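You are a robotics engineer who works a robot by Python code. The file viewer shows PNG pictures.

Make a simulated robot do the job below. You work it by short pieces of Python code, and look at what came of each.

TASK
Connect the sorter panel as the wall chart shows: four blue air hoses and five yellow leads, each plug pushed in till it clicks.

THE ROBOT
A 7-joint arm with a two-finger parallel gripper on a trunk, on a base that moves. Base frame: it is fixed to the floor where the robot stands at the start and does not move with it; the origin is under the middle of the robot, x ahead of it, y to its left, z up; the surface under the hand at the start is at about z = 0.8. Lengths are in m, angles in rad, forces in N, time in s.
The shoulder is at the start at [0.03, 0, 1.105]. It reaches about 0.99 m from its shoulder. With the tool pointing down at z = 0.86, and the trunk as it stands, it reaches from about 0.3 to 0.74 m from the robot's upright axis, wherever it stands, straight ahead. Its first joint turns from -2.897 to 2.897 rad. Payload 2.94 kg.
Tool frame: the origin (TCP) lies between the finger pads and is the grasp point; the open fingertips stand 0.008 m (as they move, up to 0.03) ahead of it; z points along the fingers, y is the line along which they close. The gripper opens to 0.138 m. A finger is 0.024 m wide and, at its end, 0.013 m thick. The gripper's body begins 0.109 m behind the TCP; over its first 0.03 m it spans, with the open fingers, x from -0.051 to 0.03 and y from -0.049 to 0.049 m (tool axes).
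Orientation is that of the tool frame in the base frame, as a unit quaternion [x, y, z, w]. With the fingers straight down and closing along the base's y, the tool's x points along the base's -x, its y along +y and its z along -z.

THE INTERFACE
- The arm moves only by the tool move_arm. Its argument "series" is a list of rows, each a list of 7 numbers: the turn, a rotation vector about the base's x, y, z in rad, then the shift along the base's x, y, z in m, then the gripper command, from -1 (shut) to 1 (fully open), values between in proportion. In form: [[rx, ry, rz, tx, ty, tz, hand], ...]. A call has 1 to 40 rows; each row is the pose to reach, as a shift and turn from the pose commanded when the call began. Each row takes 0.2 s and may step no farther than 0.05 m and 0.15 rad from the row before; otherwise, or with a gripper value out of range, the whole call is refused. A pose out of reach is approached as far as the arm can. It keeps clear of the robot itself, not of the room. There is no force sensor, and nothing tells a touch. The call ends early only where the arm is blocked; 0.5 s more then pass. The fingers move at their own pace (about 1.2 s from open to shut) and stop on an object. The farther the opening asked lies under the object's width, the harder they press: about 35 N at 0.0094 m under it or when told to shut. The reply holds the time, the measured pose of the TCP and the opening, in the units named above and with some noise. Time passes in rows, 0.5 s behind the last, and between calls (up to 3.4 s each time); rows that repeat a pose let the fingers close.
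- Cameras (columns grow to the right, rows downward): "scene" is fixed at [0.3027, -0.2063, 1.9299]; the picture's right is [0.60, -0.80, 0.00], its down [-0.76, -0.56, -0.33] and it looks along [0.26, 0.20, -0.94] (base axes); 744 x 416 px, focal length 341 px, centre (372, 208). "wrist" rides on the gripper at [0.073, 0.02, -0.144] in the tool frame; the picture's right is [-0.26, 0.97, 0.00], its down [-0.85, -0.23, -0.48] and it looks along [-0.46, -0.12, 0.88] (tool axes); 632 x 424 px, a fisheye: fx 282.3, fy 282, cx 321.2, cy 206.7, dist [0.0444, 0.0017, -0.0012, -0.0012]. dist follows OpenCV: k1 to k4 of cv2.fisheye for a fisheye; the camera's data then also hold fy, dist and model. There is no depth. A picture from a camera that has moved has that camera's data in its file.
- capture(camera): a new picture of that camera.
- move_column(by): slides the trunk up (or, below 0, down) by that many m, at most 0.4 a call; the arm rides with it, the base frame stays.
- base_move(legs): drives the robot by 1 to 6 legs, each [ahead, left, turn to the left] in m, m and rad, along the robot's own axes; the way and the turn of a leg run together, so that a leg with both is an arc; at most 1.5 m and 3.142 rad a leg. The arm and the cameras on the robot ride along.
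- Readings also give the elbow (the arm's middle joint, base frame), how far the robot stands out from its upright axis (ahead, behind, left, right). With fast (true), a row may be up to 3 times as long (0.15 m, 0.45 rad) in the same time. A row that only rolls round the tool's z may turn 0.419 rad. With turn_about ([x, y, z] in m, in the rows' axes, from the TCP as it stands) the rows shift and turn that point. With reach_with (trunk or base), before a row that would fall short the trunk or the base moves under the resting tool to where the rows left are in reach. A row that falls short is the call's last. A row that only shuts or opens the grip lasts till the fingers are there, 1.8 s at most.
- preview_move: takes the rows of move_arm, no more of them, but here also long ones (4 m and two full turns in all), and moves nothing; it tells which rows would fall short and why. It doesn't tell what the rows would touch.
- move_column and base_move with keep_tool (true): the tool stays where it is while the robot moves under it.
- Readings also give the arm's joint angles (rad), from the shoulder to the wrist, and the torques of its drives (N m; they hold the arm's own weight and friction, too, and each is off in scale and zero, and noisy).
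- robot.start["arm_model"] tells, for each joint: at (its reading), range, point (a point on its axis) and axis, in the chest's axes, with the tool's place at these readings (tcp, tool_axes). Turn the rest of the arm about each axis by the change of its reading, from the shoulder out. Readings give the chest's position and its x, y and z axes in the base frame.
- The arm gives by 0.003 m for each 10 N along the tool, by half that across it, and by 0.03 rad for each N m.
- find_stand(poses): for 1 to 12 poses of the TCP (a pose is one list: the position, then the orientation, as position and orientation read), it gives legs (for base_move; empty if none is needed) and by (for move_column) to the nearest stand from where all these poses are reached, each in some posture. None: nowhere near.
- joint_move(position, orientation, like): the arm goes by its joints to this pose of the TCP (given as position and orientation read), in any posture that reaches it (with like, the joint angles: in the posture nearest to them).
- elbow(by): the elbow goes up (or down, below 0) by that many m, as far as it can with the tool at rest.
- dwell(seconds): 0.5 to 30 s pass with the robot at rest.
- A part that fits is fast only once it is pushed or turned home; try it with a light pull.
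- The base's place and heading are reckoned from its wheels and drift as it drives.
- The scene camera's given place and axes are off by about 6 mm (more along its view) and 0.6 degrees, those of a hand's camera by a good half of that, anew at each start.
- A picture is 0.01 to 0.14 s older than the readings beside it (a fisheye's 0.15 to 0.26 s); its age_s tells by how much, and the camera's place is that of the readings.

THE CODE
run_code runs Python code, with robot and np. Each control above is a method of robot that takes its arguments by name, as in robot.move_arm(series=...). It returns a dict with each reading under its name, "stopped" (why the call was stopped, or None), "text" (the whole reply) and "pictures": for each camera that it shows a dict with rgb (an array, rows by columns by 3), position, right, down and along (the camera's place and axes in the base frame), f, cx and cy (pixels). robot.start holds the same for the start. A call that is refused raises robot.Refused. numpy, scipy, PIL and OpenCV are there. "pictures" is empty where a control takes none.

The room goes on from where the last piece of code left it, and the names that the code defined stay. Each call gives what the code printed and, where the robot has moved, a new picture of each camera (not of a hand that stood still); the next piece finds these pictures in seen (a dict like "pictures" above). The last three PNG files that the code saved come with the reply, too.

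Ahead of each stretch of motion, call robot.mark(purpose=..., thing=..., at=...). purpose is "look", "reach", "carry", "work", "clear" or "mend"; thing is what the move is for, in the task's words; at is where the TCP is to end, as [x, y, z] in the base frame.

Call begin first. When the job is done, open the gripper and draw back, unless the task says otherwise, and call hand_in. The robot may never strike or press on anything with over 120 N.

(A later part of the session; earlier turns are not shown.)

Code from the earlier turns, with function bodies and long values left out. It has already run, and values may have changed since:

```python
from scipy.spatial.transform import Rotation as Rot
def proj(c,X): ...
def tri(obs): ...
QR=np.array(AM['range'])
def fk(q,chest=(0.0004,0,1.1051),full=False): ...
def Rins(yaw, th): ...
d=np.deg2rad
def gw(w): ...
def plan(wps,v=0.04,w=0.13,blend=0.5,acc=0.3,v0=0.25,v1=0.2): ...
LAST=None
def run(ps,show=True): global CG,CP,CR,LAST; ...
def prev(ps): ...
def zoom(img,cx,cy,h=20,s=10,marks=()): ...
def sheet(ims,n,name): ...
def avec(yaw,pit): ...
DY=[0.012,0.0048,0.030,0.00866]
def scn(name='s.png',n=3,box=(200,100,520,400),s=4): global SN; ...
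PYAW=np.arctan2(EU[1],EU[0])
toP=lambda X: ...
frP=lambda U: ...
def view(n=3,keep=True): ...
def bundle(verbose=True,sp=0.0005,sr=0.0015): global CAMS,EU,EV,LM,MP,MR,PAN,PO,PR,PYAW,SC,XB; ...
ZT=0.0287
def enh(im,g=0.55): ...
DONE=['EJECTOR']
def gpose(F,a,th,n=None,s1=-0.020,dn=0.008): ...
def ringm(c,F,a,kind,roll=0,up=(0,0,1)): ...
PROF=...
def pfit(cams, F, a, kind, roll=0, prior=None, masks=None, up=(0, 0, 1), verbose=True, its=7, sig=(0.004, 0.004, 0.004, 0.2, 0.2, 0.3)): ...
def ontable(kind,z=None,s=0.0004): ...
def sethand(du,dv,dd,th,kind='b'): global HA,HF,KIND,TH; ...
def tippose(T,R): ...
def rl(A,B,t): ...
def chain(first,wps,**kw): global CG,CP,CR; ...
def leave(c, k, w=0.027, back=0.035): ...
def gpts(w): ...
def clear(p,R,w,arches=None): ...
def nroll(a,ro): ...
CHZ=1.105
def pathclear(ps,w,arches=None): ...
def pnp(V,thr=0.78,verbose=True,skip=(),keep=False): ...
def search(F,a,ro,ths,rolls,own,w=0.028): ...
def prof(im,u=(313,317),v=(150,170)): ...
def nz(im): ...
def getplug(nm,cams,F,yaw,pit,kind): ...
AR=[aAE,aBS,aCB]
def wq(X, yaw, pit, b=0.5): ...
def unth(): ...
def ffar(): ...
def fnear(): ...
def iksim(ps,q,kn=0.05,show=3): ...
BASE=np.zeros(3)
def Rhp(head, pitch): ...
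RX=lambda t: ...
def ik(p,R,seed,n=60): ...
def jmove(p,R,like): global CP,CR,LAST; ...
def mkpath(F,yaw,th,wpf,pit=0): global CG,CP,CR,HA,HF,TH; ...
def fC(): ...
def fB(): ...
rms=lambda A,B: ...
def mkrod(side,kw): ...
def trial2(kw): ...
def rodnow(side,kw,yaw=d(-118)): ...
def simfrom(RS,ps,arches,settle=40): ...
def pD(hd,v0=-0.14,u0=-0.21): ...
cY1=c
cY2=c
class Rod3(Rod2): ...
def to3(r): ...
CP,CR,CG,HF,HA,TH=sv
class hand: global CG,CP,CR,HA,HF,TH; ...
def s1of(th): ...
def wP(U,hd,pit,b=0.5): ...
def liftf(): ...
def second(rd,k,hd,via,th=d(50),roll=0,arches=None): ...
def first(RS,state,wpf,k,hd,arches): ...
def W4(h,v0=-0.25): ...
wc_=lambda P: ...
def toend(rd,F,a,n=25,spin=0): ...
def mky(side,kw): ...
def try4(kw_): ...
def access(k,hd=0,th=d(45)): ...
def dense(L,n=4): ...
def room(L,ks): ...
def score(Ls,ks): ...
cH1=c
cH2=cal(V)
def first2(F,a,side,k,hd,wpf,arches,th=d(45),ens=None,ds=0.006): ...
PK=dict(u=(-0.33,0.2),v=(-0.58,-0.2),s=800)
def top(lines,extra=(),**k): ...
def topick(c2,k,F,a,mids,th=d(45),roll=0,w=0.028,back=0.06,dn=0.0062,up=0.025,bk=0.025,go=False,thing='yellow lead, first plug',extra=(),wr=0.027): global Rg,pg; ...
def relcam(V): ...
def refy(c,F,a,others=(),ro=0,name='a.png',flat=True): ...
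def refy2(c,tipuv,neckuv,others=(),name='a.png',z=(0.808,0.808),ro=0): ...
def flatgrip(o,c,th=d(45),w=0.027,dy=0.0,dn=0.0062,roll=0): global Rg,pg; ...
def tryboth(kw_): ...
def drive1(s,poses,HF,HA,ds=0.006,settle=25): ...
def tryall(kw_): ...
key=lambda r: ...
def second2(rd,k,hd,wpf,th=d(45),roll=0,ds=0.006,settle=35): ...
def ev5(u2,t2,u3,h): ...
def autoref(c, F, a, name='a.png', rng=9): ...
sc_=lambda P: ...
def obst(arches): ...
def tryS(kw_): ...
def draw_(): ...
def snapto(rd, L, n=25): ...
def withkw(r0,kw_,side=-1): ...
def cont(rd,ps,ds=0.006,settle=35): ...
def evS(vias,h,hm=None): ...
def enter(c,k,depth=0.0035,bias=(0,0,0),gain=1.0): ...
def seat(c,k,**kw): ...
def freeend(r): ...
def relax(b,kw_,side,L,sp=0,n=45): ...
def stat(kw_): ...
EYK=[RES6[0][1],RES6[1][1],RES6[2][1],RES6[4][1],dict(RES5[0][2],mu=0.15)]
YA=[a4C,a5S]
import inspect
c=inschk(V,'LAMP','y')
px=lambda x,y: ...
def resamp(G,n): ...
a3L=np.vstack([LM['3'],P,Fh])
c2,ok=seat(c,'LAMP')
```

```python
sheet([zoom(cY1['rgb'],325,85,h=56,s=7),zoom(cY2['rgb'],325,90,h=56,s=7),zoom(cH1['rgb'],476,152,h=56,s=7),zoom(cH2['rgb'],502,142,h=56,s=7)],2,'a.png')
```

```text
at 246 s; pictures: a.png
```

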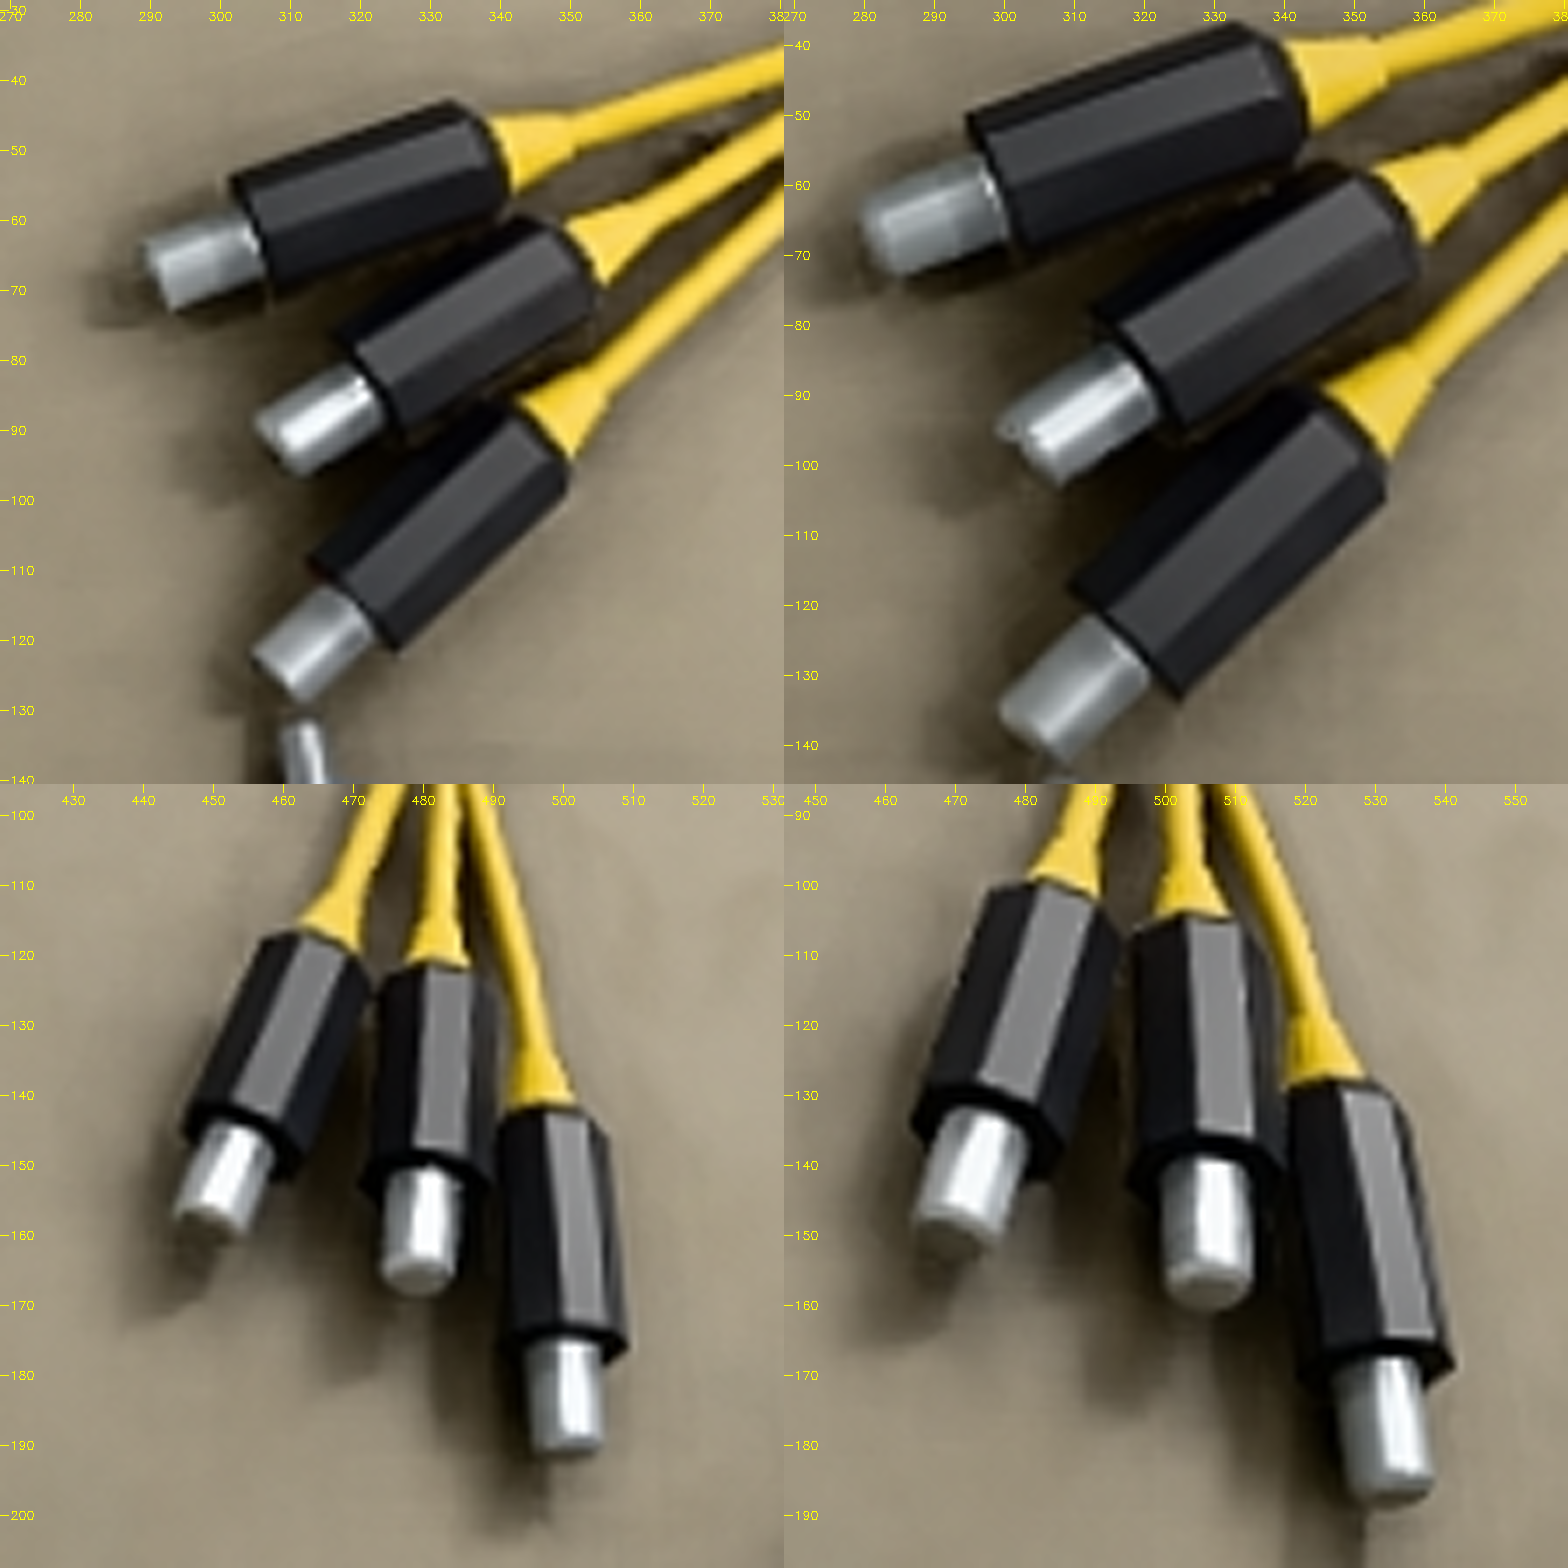

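```python
cams=[cY1,cY2,cH1,cH2]
tips=[[(291.5,68),(283,67),(449.5,158),(470.5,149)],[(309,92.5),(304,98),(479.3,165),(506,157)],[(308.5,125),(303.5,138),(500.5,190),(531.5,185.5)]]
necks=[[(350,47),(354,42),(469,109.5),(487.5,92.5)],[(361.5,59),(366.5,56.5),(482.5,114),(503,96.5)],[(354,83),(359.5,85.5),(495.5,134),(521.5,119)]]
HP=[]
for t_,n_ in zip(tips,necks):
    T,e=tri(list(zip(cams,t_))); N,e2=tri(list(zip(cams,n_))); a=(T-N)/np.linalg.norm(T-N); print(toP(T),toP(N),np.linalg.norm(T-N),np.abs(e).max(),np.abs(e2).max())
    F=(T-0.0125*a+N+0.04*a)/2; o=pfit(cams,F,a,'y',its=6); HP.append(o)
sheet([zoom(q['rgb'],*uv,h=56,s=7,marks=sum([ringm(q,o[0],o[1],'y',o[2]) for o in HP],[])) for q,uv in zip(cams,[(325,85),(325,90),(476,152),(502,142)])],2,'a.png')
a0=avec(np.arctan2(HP[0][1][1],HP[0][1][0]),0); e0=np.cross([0,0,1],a0)
for o in HP:
    print([((o[0]+s*o[1]-HP[0][0])@np.array([a0,e0,[0,0,1]]).T*1e3).round(1) for s in (0.0125,0,-0.0275,-0.04)])
```

```text
[-0.1326 -0.0709  0.8084] [-0.1531 -0.0234  0.8112] 0.05182517621756326 0.6 1.7
F [0.4357 0.1214 0.8079] tip [0.4382 0.1091 0.8081] yaw -78.3 pit 0.9 roll 6.6 sd [0.03 0.04 0.06] [0.1 0.1 0.3] res 6.2
[-0.1113 -0.056   0.8102] [-0.1435 -0.0137  0.8085] 0.05316942396088346 0.6 1.0
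F [0.4567 0.1325 0.8088] tip [0.4621 0.1213 0.8089] yaw -63.9 pit 0.8 roll 8.2 sd [0.04 0.04 0.06] [0.2 0.1 0.3] res 7.0
[-0.0846 -0.0556  0.8079] [-0.1219 -0.019   0.8084] 0.052304039910898784 0.6 0.9
F [0.4814 0.1258 0.8079] tip [0.4887 0.1157 0.8081] yaw -54.6 pit 1.1 roll -5.4 sd [0.03 0.03 0.05] [0.1 0.1 0.2] res 7.6
[array([12.5,  0. ,  0.2]), array([0., 0., 0.]), array([-27.5,   0. ,  -0.4]), array([-40. ,  -0. ,  -0.6])]
[array([ 5.4, 25.9,  1.1]), array([-6.7, 22.8,  0.9]), array([-33.3,  15.9,   0.5]), array([-45.4,  12.8,   0.3])]
[array([16.4, 50.7,  0.3]), array([ 4.9, 45.7,  0. ]), array([-20.3,  34.6,  -0.5]), array([-31.7,  29.6,  -0.7])]
at 246 s; pictures: a.png
```

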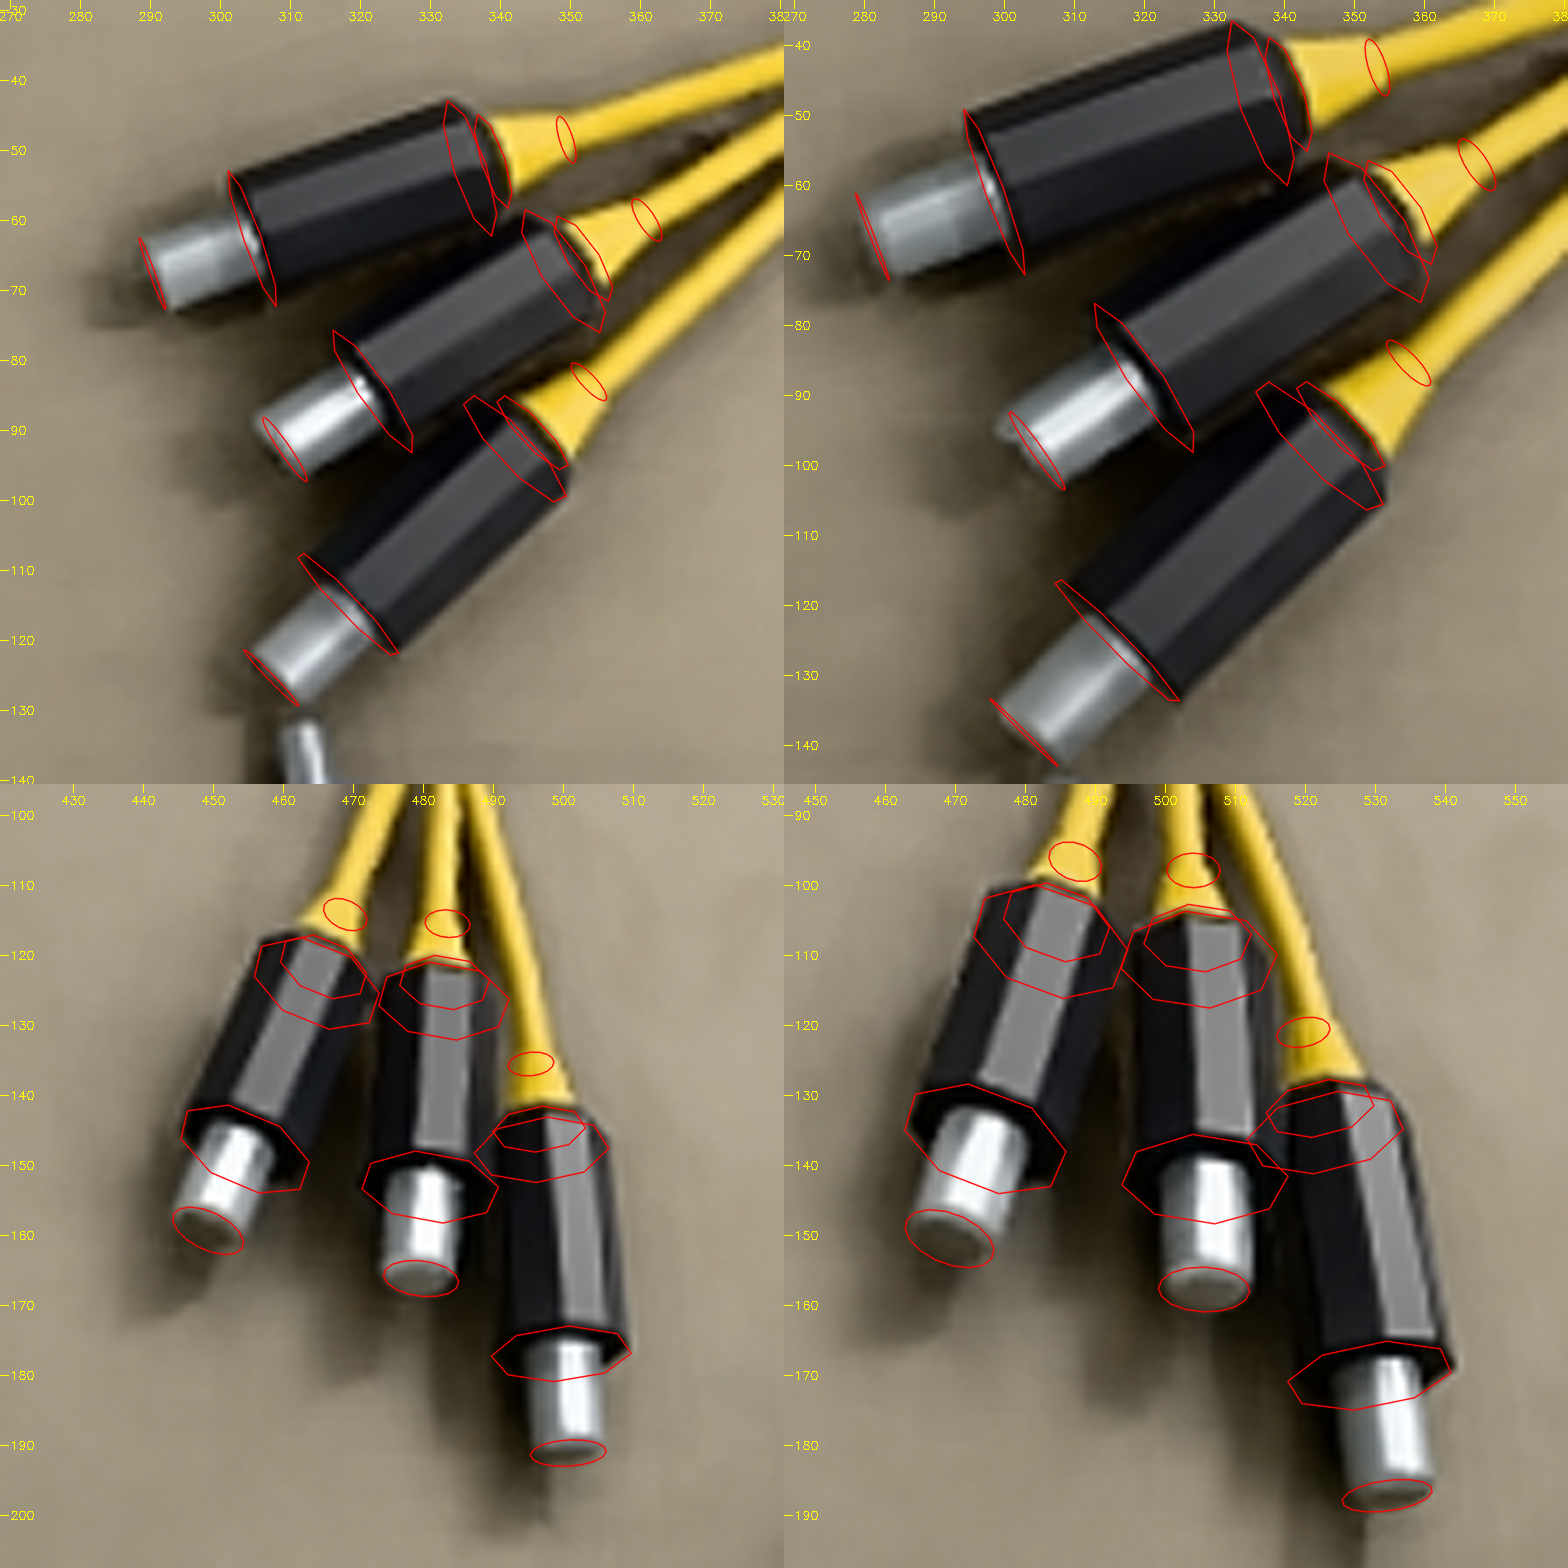

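```python
print(EYK)
F0=np.r_[HP[0][0][:2],0.808]
thp=d(82)
pp,Rp=gpose(F0,a0,thp,nroll(a0,0),s1=0.004,dn=0.0058)
print(toP(pp),Rp.round(2))
p0=CP+[0,0,(c2['tp']-CP)[2]]; R0=CR.copy()
pre=pp+[0,0,0.035]
w_=[(p0-0.07*R0[:,2]+[0,0,0.003],R0,gw(0.025)),(frP([-0.08,-0.36,0.99]),rl(R0,Rp,0.3),gw(0.02)),(frP([-0.13,-0.13,0.94]),rl(R0,Rp,0.85),gw(0.0125)),(pre,Rp,gw(0.0125))]
ps=chain([(p0,R0,gw(0.025))],w_,v=0.047,w=0.14); print(len(ps),prev(ps)); pathclear(ps[2:],0.026)
F1=F0-0.03*e0; a1=Rot.from_rotvec([0,0,d(-8)]).apply(a0); pg1,Rg1=gpose(F1,a1,d(45),nroll(a1,0),s1=s1of(d(45)),dn=0.0062)
Q=iksim(ps+[(pp,Rp,0),(pg1,Rg1,0)],LAST['joint angles'],kn=0)
for q in Q[::3].tolist()+[Q[-1]]:
    _,_,P_,A_=fk(np.array(q[:7]),(0.0004,0,CHZ),True); print((P_[3]+BASE).round(2),(P_[5]+BASE).round(2))
print(QR.T)
```

```text
[{'EI': np.float64(0.0001050407695258953), 'ty': np.float64(9.349510277183863e-05), 'mp': 0.002, 'rho': 0.03, 'mu': np.float64(0.8078086779928805), 'tw': np.float64(2.96603357160831), 'neck': np.int64(30)}, {'EI': np.float64(0.0001818087629397001), 'ty': np.float64(0.00019120114096910778), 'mp': np.float64(0.01145965401361247), 'rho': 0.03, 'mu': np.float64(0.5792076943617895), 'tw': np.float64(2.128388119849856), 'neck': np.int64(4)}, {'EI': np.float64(0.00014471139884813657), 'ty': np.float64(0.00014793770460823488), 'mp': np.float64(0.0039730433761561625), 'rho': 0.03, 'mu': np.float64(0.6376311744104801), 'tw': np.float64(1.1637128606321834), 'neck': np.int64(30)}, {'EI': np.float64(0.0002030610640710578), 'ty': np.float64(1.953570901838161e-05), 'mp': np.float64(0.012294666375637852), 'rho': 0.03, 'mu': np.float64(0.8952097007370003), 'tw': np.float64(2.5874769689961843), 'neck': np.int64(4)}, {'EI': np.float64(0.00017107920065772647), 'ty': 1e-05, 'mp': 0.006, 'rho':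 0.03, 'mu': 0.15, 'tw': np.float64(5.6163299898969585), 'neck': np.int64(4)}]
[-0.1327 -0.0715  0.8323] [[ 0.2  -0.98  0.03]
 [-0.97 -0.2  -0.14]
 [ 0.14  0.   -0.99]]
18 every row is in reach
min clear [finger-box, body-box, plugs, cables] [ 37.7 149.7  43.3  36. ] at [15 15  0  1] of 16 max reach 0.463
[[-1.55 -1.2  -1.93  1.8  -1.26  0.37 -0.01  0.  ]
 [-1.33 -1.11 -1.72  2.02 -1.16  0.53 -0.17  0.  ]
 [-1.3  -0.99 -1.53  2.22 -1.1   0.71 -0.31  0.  ]
 [-1.52 -0.89 -1.49  2.29 -1.08  0.85 -0.37  0.  ]
 [-1.94 -0.83 -1.6   2.24 -1.08  0.99 -0.42  0.  ]
 [-2.44 -0.91 -1.84  2.1  -1.16  1.13 -0.47  0.  ]
 [-2.61 -1.02 -1.98  2.05 -1.27  1.12 -0.45  0.  ]]
[-2.86 -1.47 -1.86  1.8  -1.51  2.01  0.06 70.8 ]
[ 0.05 -0.34  1.22] [ 0.38 -0.35  1.09]
[-0.01 -0.32  1.26] [ 0.32 -0.32  1.16]
[-0.02 -0.3   1.3 ] [ 0.31 -0.22  1.21]
[ 0.05 -0.28  1.33] [ 0.35 -0.12  1.22]
[ 0.16 -0.23  1.35] [ 0.39 -0.    1.21]
[ 0.27 -0.16  1.32] [0.42 0.12 1.16]
[ 0.32 -0.13  1.28] [0.43 0.15 1.1 ]
[ 0.38 -0.07  1.13] [0.44 0.26 1.03]
[[-2.8623 -1.4661 -2.5656  0.0349 -2.8623 -2.0071 -3.002 ]
 [ 2.8623  2.0595  2.5656  2.5656  2.8623  2.0071  3.002 ]]
at 246 s; pictures: scene, wrist
```

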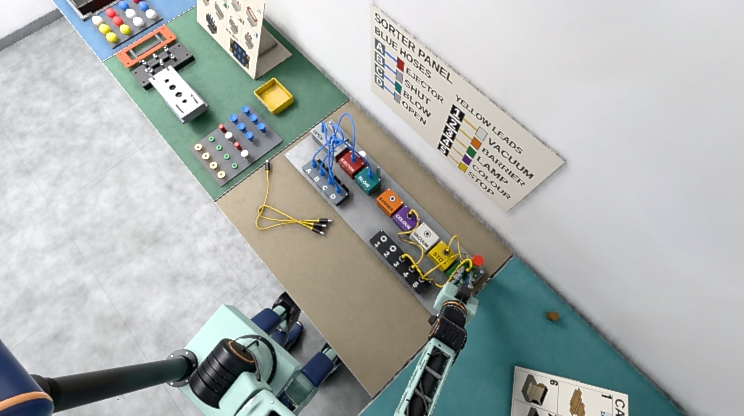

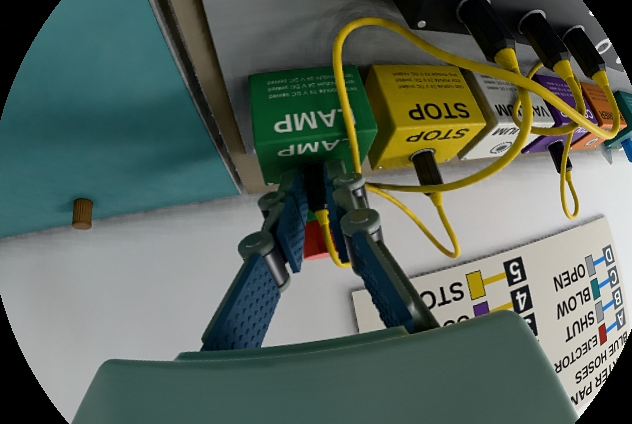

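```python
qn=np.array(LAST['joint angles'])
pb=p0-0.08*R0[:,2]+[0,0,0.005]
qb=iksim([(pb,R0,0)],qn,kn=0,show=0)[-1][:7]; print(qb.round(2))
pj=pp+[0,0,0.05]
def jpath(qa,qb_,n=11,w=0.02):
    for t in np.linspace(0,1,n):
        p,R,P_,A_=fk(qa+(qb_-qa)*t,(0.0004,0,CHZ),True); print('%.1f'%t,toP(p+BASE).round(3),R[:,2].round(2),'elbow',P_[3].round(2),'wr',P_[5].round(2),clear(p+BASE,R,w))
for seed in ([-0.4,0.8,0,2,0,0.7,0],[-0.9,0.8,-0.8,2,-0.6,0.7,-0.5],[-1.3,0.9,-1.2,2,-0.9,0.7,-1]):
    for s7 in (-1.5,1.5):
        sd=np.array(seed,float); sd[6]=s7; q,e=ik(pj,Rp,sd); 
        Q=iksim([(pp,Rp,0),(pg1,Rg1,0)],q,kn=0,show=0); print(q.round(2),round(e,4),'->',Q[-1].round(2))
```

```text
[-1.36 -1.16 -1.78  1.91 -1.16  0.47 -0.1 ]
[-0.35  0.46 -0.    2.04 -0.22  0.67 -1.25] 0.0 -> [-0.97  0.89 -0.28  1.77 -0.43  1.07 -0.58  0.  ]
[-0.35  0.46  0.01  2.04 -0.23  0.67 -1.24] 0.0 -> [-0.96  0.89 -0.27  1.77 -0.44  1.07 -0.58  0.  ]
[-1.    0.6  -0.79  2.04  0.43  0.71 -1.81] 0.0 -> [-1.44  1.18 -0.96  1.77  0.28  1.03 -1.17  0.  ]
[-0.98  0.59 -0.77  2.04  0.41  0.7  -1.79] 0.0 -> [-1.43  1.17 -0.94  1.77  0.26  1.03 -1.16  0.  ]
[-1.24  0.84 -1.16  2.04  0.84  0.89 -2.14] 0.0 -> [-1.56  1.41 -1.21  1.77  0.62  1.15 -1.44  0.  ]
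[-1.22  0.81 -1.13  2.04  0.8   0.86 -2.11] 0.0 -> [-1.55  1.39 -1.19  1.77  0.59  1.13 -1.42  0.  ]
at 246 s; pictures: none, as the robot has not moved
```

```python
for seed in ([-1.0,0.6,-0.79,2,0.43,0.7,-1.8],[-1.2,0.8,-1.1,2,0.8,0.86,-2.1]):
    qj,e=ik(pj,Rp,seed); print(qj.round(2)); jpath(qb,qj)
```

```text
[-1.    0.6  -0.79  2.04  0.43  0.71 -1.81]
0.0 [ 0.034 -0.498  0.952] [ 0.71  0.05 -0.71] elbow [-0.01 -0.33  1.24] wr [ 0.33 -0.35  1.14] [ 66.7 180.5  55.4  51.1]
0.1 [ 0.035 -0.486  1.031] [ 0.72  0.01 -0.7 ] elbow [-0.01 -0.3   1.3 ] wr [ 0.33 -0.33  1.22] [143.4 247.9 108.9  97.8]
0.2 [ 0.032 -0.453  1.097] [ 0.71 -0.01 -0.7 ] elbow [-0.01 -0.26  1.35] wr [ 0.33 -0.29  1.29] [205.3 294.7 168.8 150.4]
0.3 [ 0.026 -0.404  1.142] [ 0.7  -0.03 -0.71] elbow [-0.   -0.21  1.4 ] wr [ 0.34 -0.24  1.34] [225.7 296.6 207.7 196.7]
0.4 [ 0.019 -0.344  1.165] [ 0.67 -0.04 -0.74] elbow [ 0.01 -0.15  1.43] wr [ 0.35 -0.17  1.37] [232.9 299.3 238.2 214.1]
0.5 [ 0.008 -0.279  1.164] [ 0.62 -0.05 -0.78] elbow [ 0.03 -0.1   1.45] wr [ 0.37 -0.11  1.38] [243.6 303.2 239.2 212.5]
0.6 [-0.006 -0.216  1.14 ] [ 0.55 -0.06 -0.83] elbow [ 0.05 -0.03  1.46] wr [ 0.39 -0.04  1.37] [255.7 309.5 222.6 202.1]
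0.7 [-0.025 -0.161  1.094] [ 0.45 -0.08 -0.89] elbow [0.08 0.02 1.46] wr [0.4  0.02 1.34] [224.2 320.  201.7 160.2]
0.8 [-0.052 -0.117  1.033] [ 0.33 -0.1  -0.94] elbow [0.11 0.08 1.45] wr [0.42 0.08 1.29] [178.3 303.5 160.7 130. ]
0.9 [-0.087 -0.087  0.96 ] [ 0.19 -0.12 -0.97] elbow [0.14 0.13 1.42] wr [0.43 0.12 1.23] [111.1 237.4 102.7 102.1]
1.0 [-0.133 -0.072  0.882] [ 0.03 -0.14 -0.99] elbow [0.17 0.17 1.39] wr [0.43 0.15 1.15] [ 52.4 163.7 108.8 112.5]
[-1.21  0.79 -1.1   2.04  0.77  0.84 -2.09]
0.0 [ 0.034 -0.498  0.952] [ 0.71  0.05 -0.71] elbow [-0.01 -0.33  1.24] wr [ 0.33 -0.35  1.14] [ 66.7 180.5  55.4  51.1]
0.1 [ 0.03  -0.481  1.019] [ 0.69  0.02 -0.73] elbow [-0.   -0.3   1.31] wr [ 0.34 -0.33  1.22] [132.4 239.8 100.9  90.6]
0.2 [ 0.024 -0.446  1.073] [ 0.66  0.   -0.75] elbow [ 0.   -0.25  1.36] wr [ 0.34 -0.29  1.28] [184.5 291.  150.7 133.8]
0.3 [ 0.015 -0.397  1.111] [ 0.62 -0.01 -0.78] elbow [ 0.01 -0.2   1.41] wr [ 0.35 -0.23  1.32] [222.4 294.8 186.3 163.6]
0.4 [ 0.004 -0.338  1.131] [ 0.57 -0.03 -0.82] elbow [ 0.03 -0.14  1.44] wr [ 0.37 -0.17  1.35] [243.8 298.6 204.4 179.2]
0.5 [-0.009 -0.276  1.13 ] [ 0.51 -0.04 -0.86] elbow [ 0.05 -0.07  1.46] wr [ 0.38 -0.1   1.36] [248.3 305.1 206.7 191. ]
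0.6 [-0.026 -0.215  1.109] [ 0.44 -0.06 -0.9 ] elbow [0.07 0.   1.46] wr [ 0.4  -0.04  1.35] [237.2 314.9 206.1 184.9]
0.7 [-0.047 -0.16   1.07 ] [ 0.35 -0.07 -0.93] elbow [0.09 0.07 1.46] wr [0.41 0.03 1.32] [203.3 328.5 194.2 165.4]
0.8 [-0.072 -0.116  1.017] [ 0.25 -0.1  -0.96] elbow [0.11 0.13 1.43] wr [0.42 0.08 1.28] [169.8 296.2 152.2 144.3]
0.9 [-0.1   -0.086  0.953] [ 0.14 -0.12 -0.98] elbow [0.13 0.19 1.4 ] wr [0.43 0.12 1.22] [108.  230.7 108.5 108.2]
1.0 [-0.133 -0.072  0.882] [ 0.03 -0.14 -0.99] elbow [0.15 0.24 1.35] wr [0.43 0.15 1.15] [ 52.4 163.7 108.8 112.5]
at 246 s; pictures: none, as the robot has not moved
```

```python
pb=leave(c2,'LAMP',w=0.025,back=0.08)+[0,0,0.005]
R0=CR.copy(); pm=CP+(pb-CP)*0.6
run(plan([(pm,R0,gw(0.025)),(pb,R0,gw(0.0125))],v=0.04,v1=0.4))
pj=pp+[0,0,0.04]
robot.mark(purpose='reach',thing='yellow lead on top, pin of its plug',at=pp.tolist())
try:
    jmove(pj,Rp,qj)
except robot.Refused as e: print('refused',e)
V=view()
```

```text
rows 5 t 248.6 stopped None pos [0.5226, -0.3397, 0.9518] err mm [-0.4 -0.  -0.1] rot mrad [-1.7  0.5  1.2] w 0.0124
   q [-1.363, -1.15, -1.785, 1.908, -1.145, 0.464, -0.108] tau [1.38, 15.11, 8.61, -1.95, 0.11, -1.11, 0.15]
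t 253.4 stopped None err mm [0.5 0.7 0.7] rot [ 1.1  4.2 -4.1] q [-1.148, 0.756, -1.011, 2.04, 0.709, 0.792, -2.035]
at 253 s; pictures: scene, wrist
```

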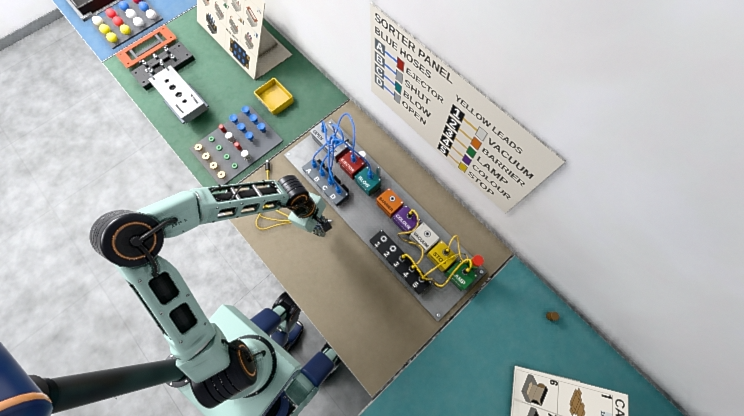

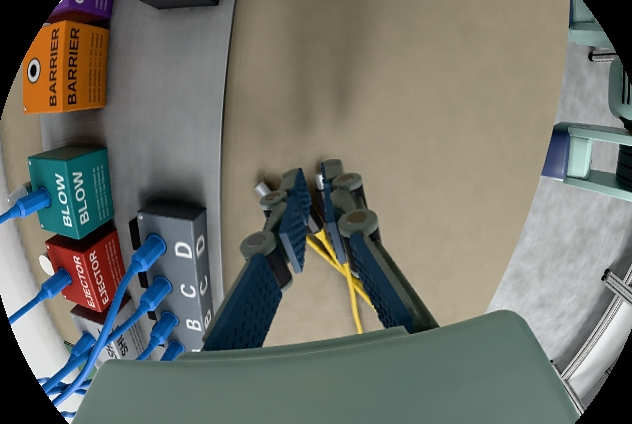

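```python
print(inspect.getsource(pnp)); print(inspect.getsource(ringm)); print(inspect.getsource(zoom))
c=relcam(V); cp_=pnp(V); print((cp_['tp']-c['tp'])*1e3)
def fing(c,p,R,w):
    m=[]
    for sg in (1,-1):
        X=np.array([[x,sg*y,ZT] for x,y in ((-.012,w/2),(.012,w/2),(.012,w/2+.013),(-.012,w/2+.013),(-.012,w/2))])@R.T+p; m.append(proj(c,X))
    return m
mk=sum([ringm(c,o[0],o[1],'y',o[2]) for o in HP],[])
sheet([zoom(enh(c['rgb'],0.8),300,205,h=56,s=8),zoom(enh(c['rgb'],0.8),300,205,h=56,s=8,marks=mk+fing(c,pp,Rp,0.0125)+fing(c,CP,CR,0.0125))],2,'a.png')
scn(box=(350,190,510,330),s=8)
```

```text
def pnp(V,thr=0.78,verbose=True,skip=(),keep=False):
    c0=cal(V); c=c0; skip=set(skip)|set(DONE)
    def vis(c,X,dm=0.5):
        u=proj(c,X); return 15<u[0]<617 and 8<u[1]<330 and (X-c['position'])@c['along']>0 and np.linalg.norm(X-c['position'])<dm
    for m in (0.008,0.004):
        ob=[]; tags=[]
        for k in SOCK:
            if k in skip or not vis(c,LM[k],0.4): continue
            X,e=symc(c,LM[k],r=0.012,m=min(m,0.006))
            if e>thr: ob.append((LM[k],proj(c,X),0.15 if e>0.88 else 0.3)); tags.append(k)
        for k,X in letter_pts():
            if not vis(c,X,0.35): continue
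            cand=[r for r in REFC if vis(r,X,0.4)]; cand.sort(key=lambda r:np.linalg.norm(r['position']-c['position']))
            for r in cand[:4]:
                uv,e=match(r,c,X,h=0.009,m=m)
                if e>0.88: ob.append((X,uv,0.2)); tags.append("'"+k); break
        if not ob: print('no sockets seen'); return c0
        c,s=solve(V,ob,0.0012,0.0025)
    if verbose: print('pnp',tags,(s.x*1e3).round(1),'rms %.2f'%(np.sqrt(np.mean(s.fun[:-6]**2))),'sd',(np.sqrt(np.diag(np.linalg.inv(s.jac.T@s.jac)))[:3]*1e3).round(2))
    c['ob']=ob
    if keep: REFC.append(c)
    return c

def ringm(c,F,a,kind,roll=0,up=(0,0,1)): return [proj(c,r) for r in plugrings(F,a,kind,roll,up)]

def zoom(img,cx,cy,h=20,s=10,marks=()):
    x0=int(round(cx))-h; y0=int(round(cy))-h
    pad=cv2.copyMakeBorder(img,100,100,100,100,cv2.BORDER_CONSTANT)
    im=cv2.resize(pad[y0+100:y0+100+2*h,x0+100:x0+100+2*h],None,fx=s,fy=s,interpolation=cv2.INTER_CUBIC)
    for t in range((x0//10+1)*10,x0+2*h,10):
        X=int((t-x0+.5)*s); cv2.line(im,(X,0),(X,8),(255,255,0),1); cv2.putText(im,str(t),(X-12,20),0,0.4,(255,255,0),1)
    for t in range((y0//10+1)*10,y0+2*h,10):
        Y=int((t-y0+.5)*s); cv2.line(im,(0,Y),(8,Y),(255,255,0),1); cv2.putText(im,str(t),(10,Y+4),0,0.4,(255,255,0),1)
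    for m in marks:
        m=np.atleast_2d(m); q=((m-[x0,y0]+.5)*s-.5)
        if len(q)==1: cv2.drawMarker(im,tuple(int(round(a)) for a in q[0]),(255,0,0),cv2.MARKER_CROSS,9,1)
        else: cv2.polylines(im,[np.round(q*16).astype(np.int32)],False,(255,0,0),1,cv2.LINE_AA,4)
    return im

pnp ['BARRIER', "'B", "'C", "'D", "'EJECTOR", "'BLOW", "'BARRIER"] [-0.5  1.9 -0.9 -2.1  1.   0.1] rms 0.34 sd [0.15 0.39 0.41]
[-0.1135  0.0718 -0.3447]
at 253 s; pictures: a.png, s.png
```

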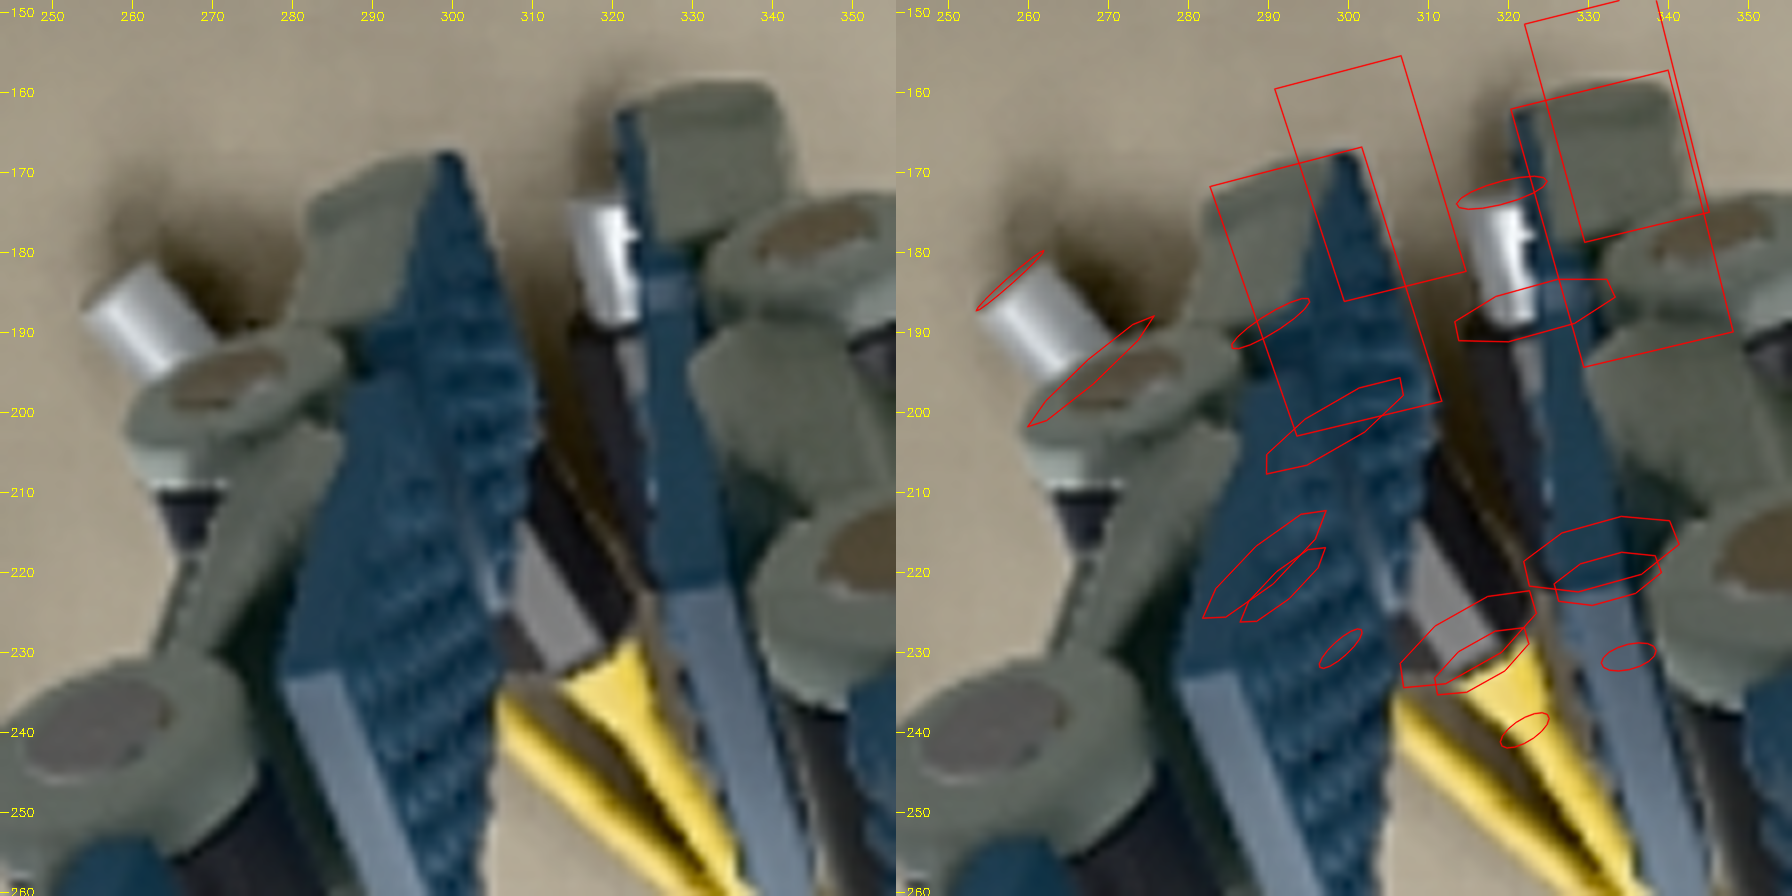

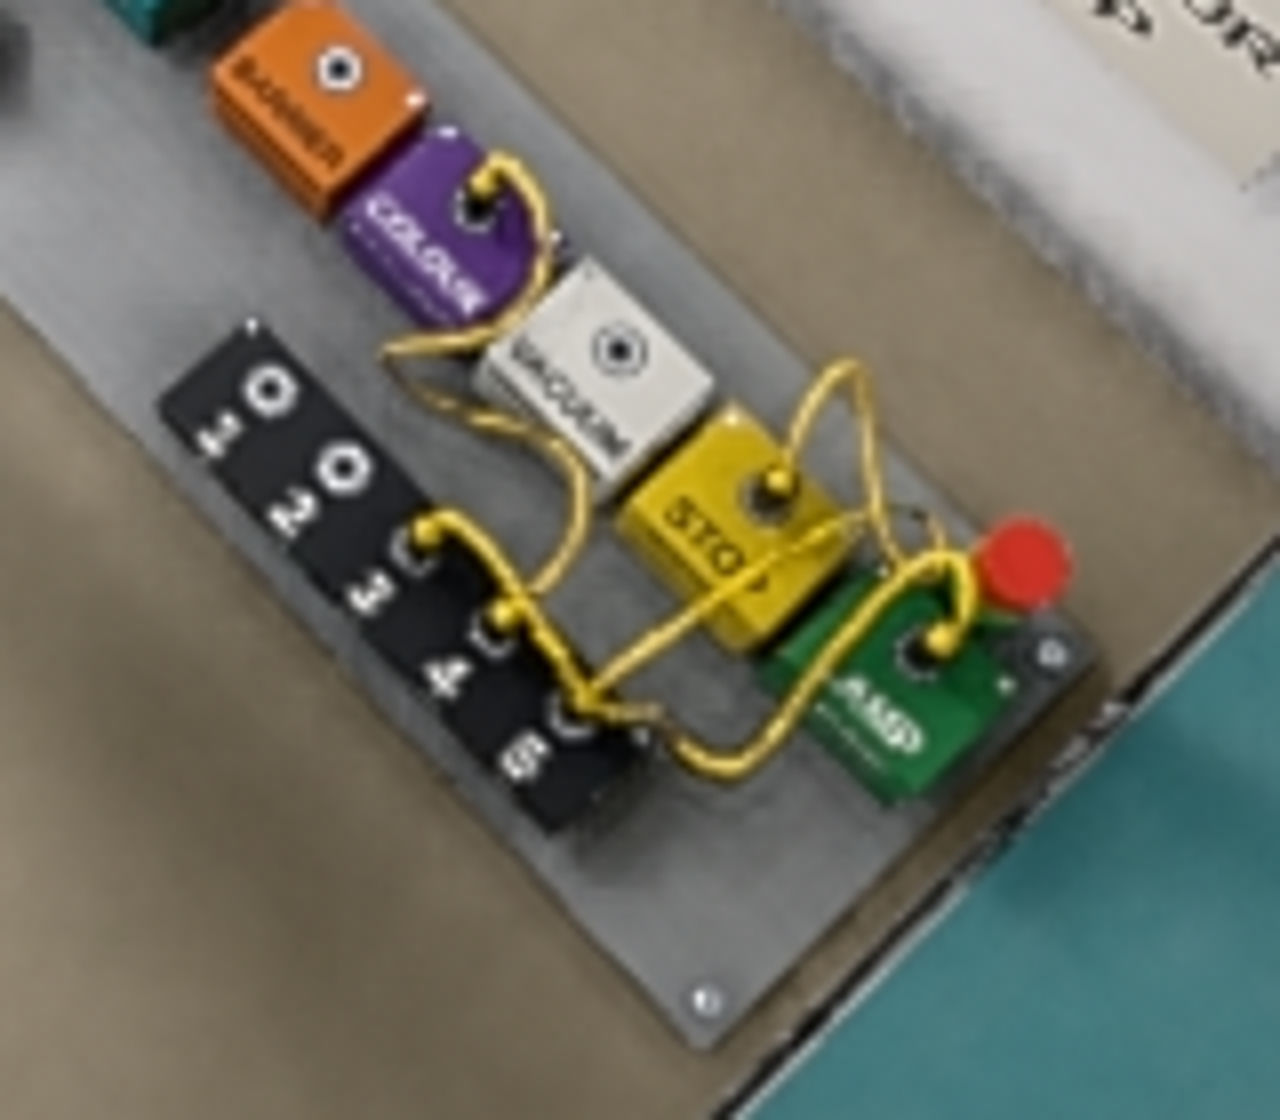

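```python
print(Rp[:,1]@e0)
pq=pp+0.0014*Rp[:,1]+0.0005*a0-0.6*(c['tp']-CP)*[1,1,0]
g=gw(0.0125)
ps=plan([(pq+[0,0,0.02],Rp,g),(pq,Rp,g)],v=0.02,v1=0.15); ps+=[(pq,Rp,-1.0)]
run(ps); V=view(); c=relcam(V)
sheet([zoom(enh(c['rgb'],0.8),310,195,h=56,s=8)],1,'a.png')
```

```text
-1.0
rows 6 t 255.3 stopped None pos [0.4359, 0.1086, 0.8334] err mm [-0.8 -0.8  1.1] rot mrad [-0.1  2.6 -4. ] w 0.0085
   q [-1.087, 0.813, -0.92, 2.054, 0.785, 0.71, -2.082] tau [0.89, -13.08, -6.77, -2.74, -0.14, -0.03, 0.15]
at 255 s; pictures: scene, wrist, a.png
```

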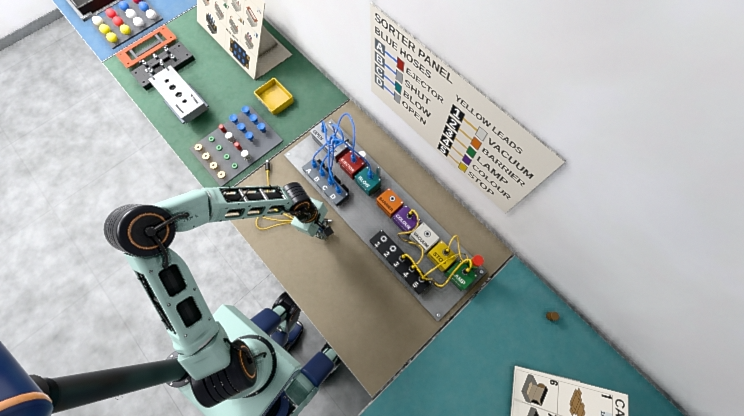

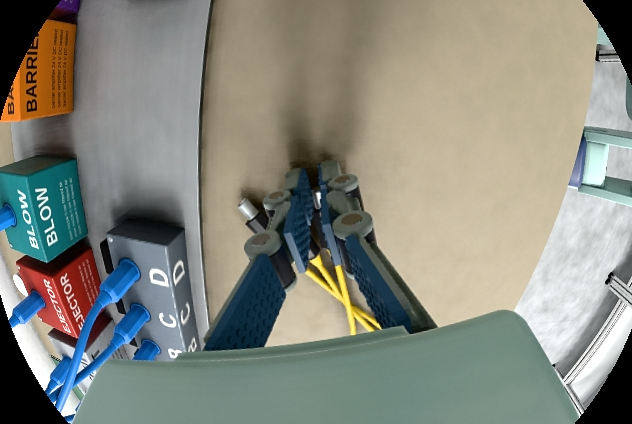

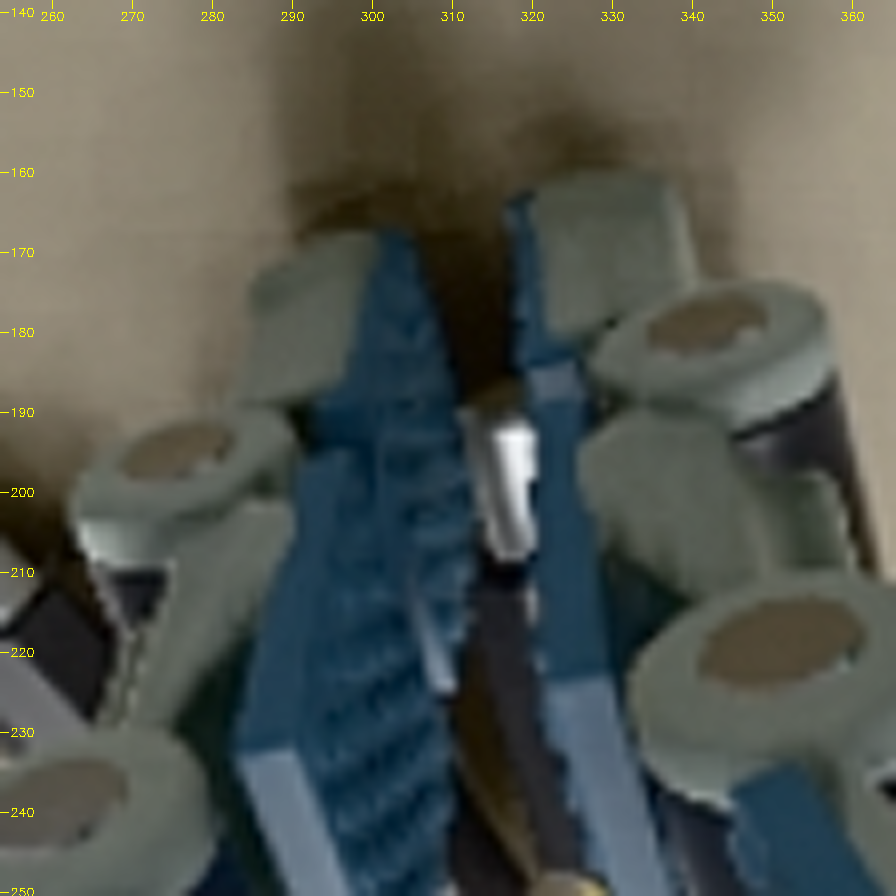

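```python
Rz=Rot.from_rotvec([0,0,d(-11)]).as_matrix(); F1=F0-0.032*e0-0.003*a0; a1=Rz@a0
p1=F1+Rz@(CP-F0); R1=Rz@CR
robot.mark(purpose='carry',thing='yellow lead on top: plug clear of its neighbours, to make room for a finger',at=p1.tolist())
mid=(CP+p1)/2+[0,0,0.005]
ps=plan([(mid,rl(CR,R1,0.5),-1),(p1,R1,-1)],v=0.018); ps+=[(p1,R1,gw(0.028))]
run(ps); V=view(); c=relcam(V); o=autoref(c,F1,a1,rng=5)
```

```text
rows 6 t 256.9 stopped None pos [0.4028, 0.1048, 0.8324] err mm [ 0.3 -1.1  0.1] rot mrad [ 2.4 -0.1  6.3] w 0.0277
   q [-1.166, 0.798, -0.969, 2.152, 0.838, 0.703, -1.946] tau [1.03, -11.67, -6.47, -2.18, -0.21, 0.11, 0.21]
F [0.4046 0.1186 0.8094] tip [0.4043 0.1061 0.81  ] yaw -91.2 pit 2.7 roll 1.0 sd [0.05 0.08 0.17] [0.3 0.1 0.5] res 7.0
shift mm [0.8 0.7 1.4]
at 257 s; pictures: scene, wrist, a.png
```

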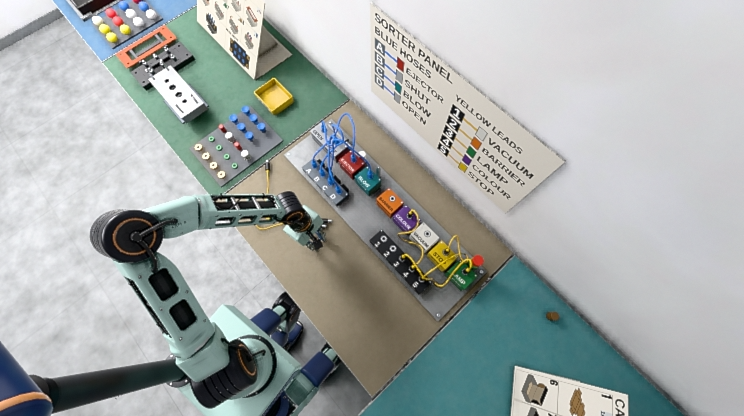

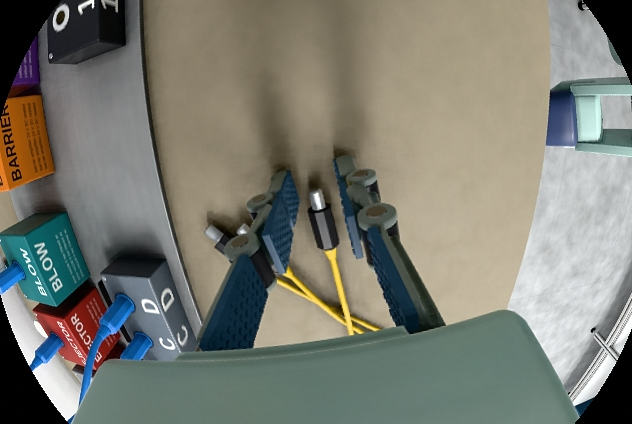

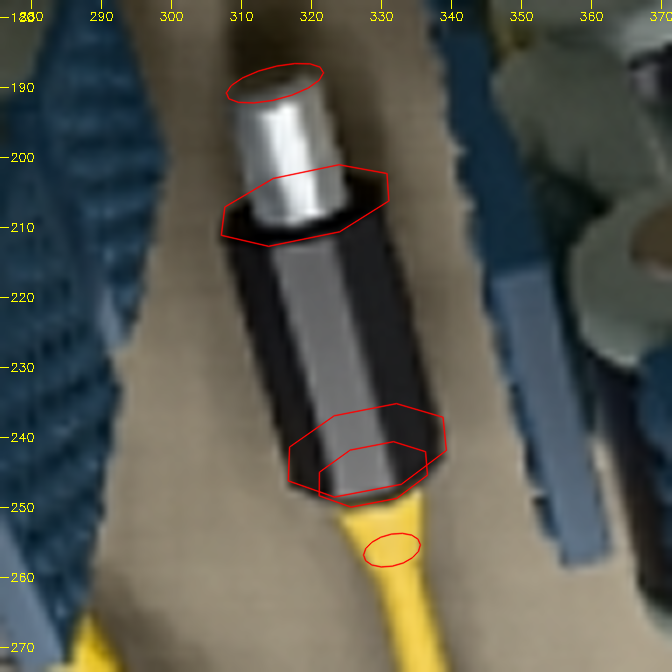

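```python
sethand(0.3,0.0,-0.002,d(45),'y')
def clr(k,done,hs,w=0.025,ar=None):
    global DONE
    sv=list(DONE); DONE[:]=sv+done
    try:
        for h in hs:
            R_=Rins(PYAW+d(h),TH); p_=tippose(LM[k]+[0,0,-0.0125],R_); print(k,done,h,clear(p_,R_,0.016,ar),clear(p_,R_,w,ar))
    finally: DONE[:]=sv
clr('2',['1','VACUUM'],(-20,-10,-5,0,5,10)); clr('2',[],(-30,-20,-10)); clr('1',['2'],(-30,-20,-10)); clr('VACUUM',['1'],(-20,-10,0,10,20)); clr('BARRIER',['1','2'],(-30,-20,-10,0))
print(PK); print([n for n in dir(Rod3) if not n.startswith('_')])
```

```text
HF [0.0057 0.0003 0.0381] tip [0.0145 0.0003 0.0469]
2 ['1', 'VACUUM'] -20 [ 2.3 99.   3.2 25.5] [ 2.6 99.  -0.  22.7]
2 ['1', 'VACUUM'] -10 [ 2.3 99.   7.8 20. ] [ 2.6 99.   5.2 18.5]
2 ['1', 'VACUUM'] -5 [ 2.3 99.  10.1 17.1] [ 2.6 99.   7.8 15.1]
2 ['1', 'VACUUM'] 0 [ 2.3 99.  11.9 14.3] [ 2.6 99.   9.5 11.8]
2 ['1', 'VACUUM'] 5 [ 2.3 99.   9.7 11.6] [ 2.6 99.   7.5  8.6]
2 ['1', 'VACUUM'] 10 [ 2.3 99.   7.4  9.2] [ 2.6 99.   4.7  5.5]
2 [] -30 [ 2.3 99.  14.6 27.4] [ 2.6 99.  11.8 25.3]
2 [] -20 [ 2.3 99.  13.3 25.5] [ 2.6 99.   9.5 22.7]
2 [] -10 [ 2.3 99.  13.4 20. ] [ 2.6 99.   9.  18.5]
1 ['2'] -30 [ 2.3 99.  14.6 46.7] [ 2.6 99.  11.8 47.6]
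1 ['2'] -20 [ 2.3 99.  13.3 46.7] [ 2.6 99.   9.5 47.5]
1 ['2'] -10 [ 2.3 99.  13.4 44.9] [ 2.6 99.   9.  45.3]
VACUUM ['1'] -20 [ 2.4 90.2 37.2 -2.4] [ 2.7 90.2 32.7 -2.1]
VACUUM ['1'] -10 [ 2.4 92.6 41.3 -3.2] [ 2.7 92.6 36.9 -3. ]
VACUUM ['1'] 0 [ 2.4 94.4 44.2  0.3] [ 2.7 94.4 40.1 -3.9]
VACUUM ['1'] 10 [ 2.4 94.6 40.7  4.3] [ 2.7 94.6 36.3  0. ]
VACUUM ['1'] 20 [ 2.4 93.1 36.6  8.2] [ 2.7 93.1 32.1  3.9]
BARRIER ['1', '2'] -30 [ 2.4 89.5 52.2 49.4] [ 2.7 89.5 48.7 49.4]
BARRIER ['1', '2'] -20 [ 2.4 97.1 51.3 57.3] [ 2.7 97.1 47.3 53.2]
BARRIER ['1', '2'] -10 [  2.4 112.1  48.1  52.3] [  2.7 112.1  44.5  48.6]
BARRIER ['1', '2'] 0 [  2.4 109.9  44.2  48.2] [  2.7 109.9  40.1  44. ]
{'u': (-0.33, 0.2), 'v': (-0.58, -0.2), 's': 800}
['dist', 'drive', 'drive2', 'end', 'fk', 'free', 'gc', 'kc', 'line', 'moveend', 'step']
at 257 s; pictures: none, as the robot has not moved
```

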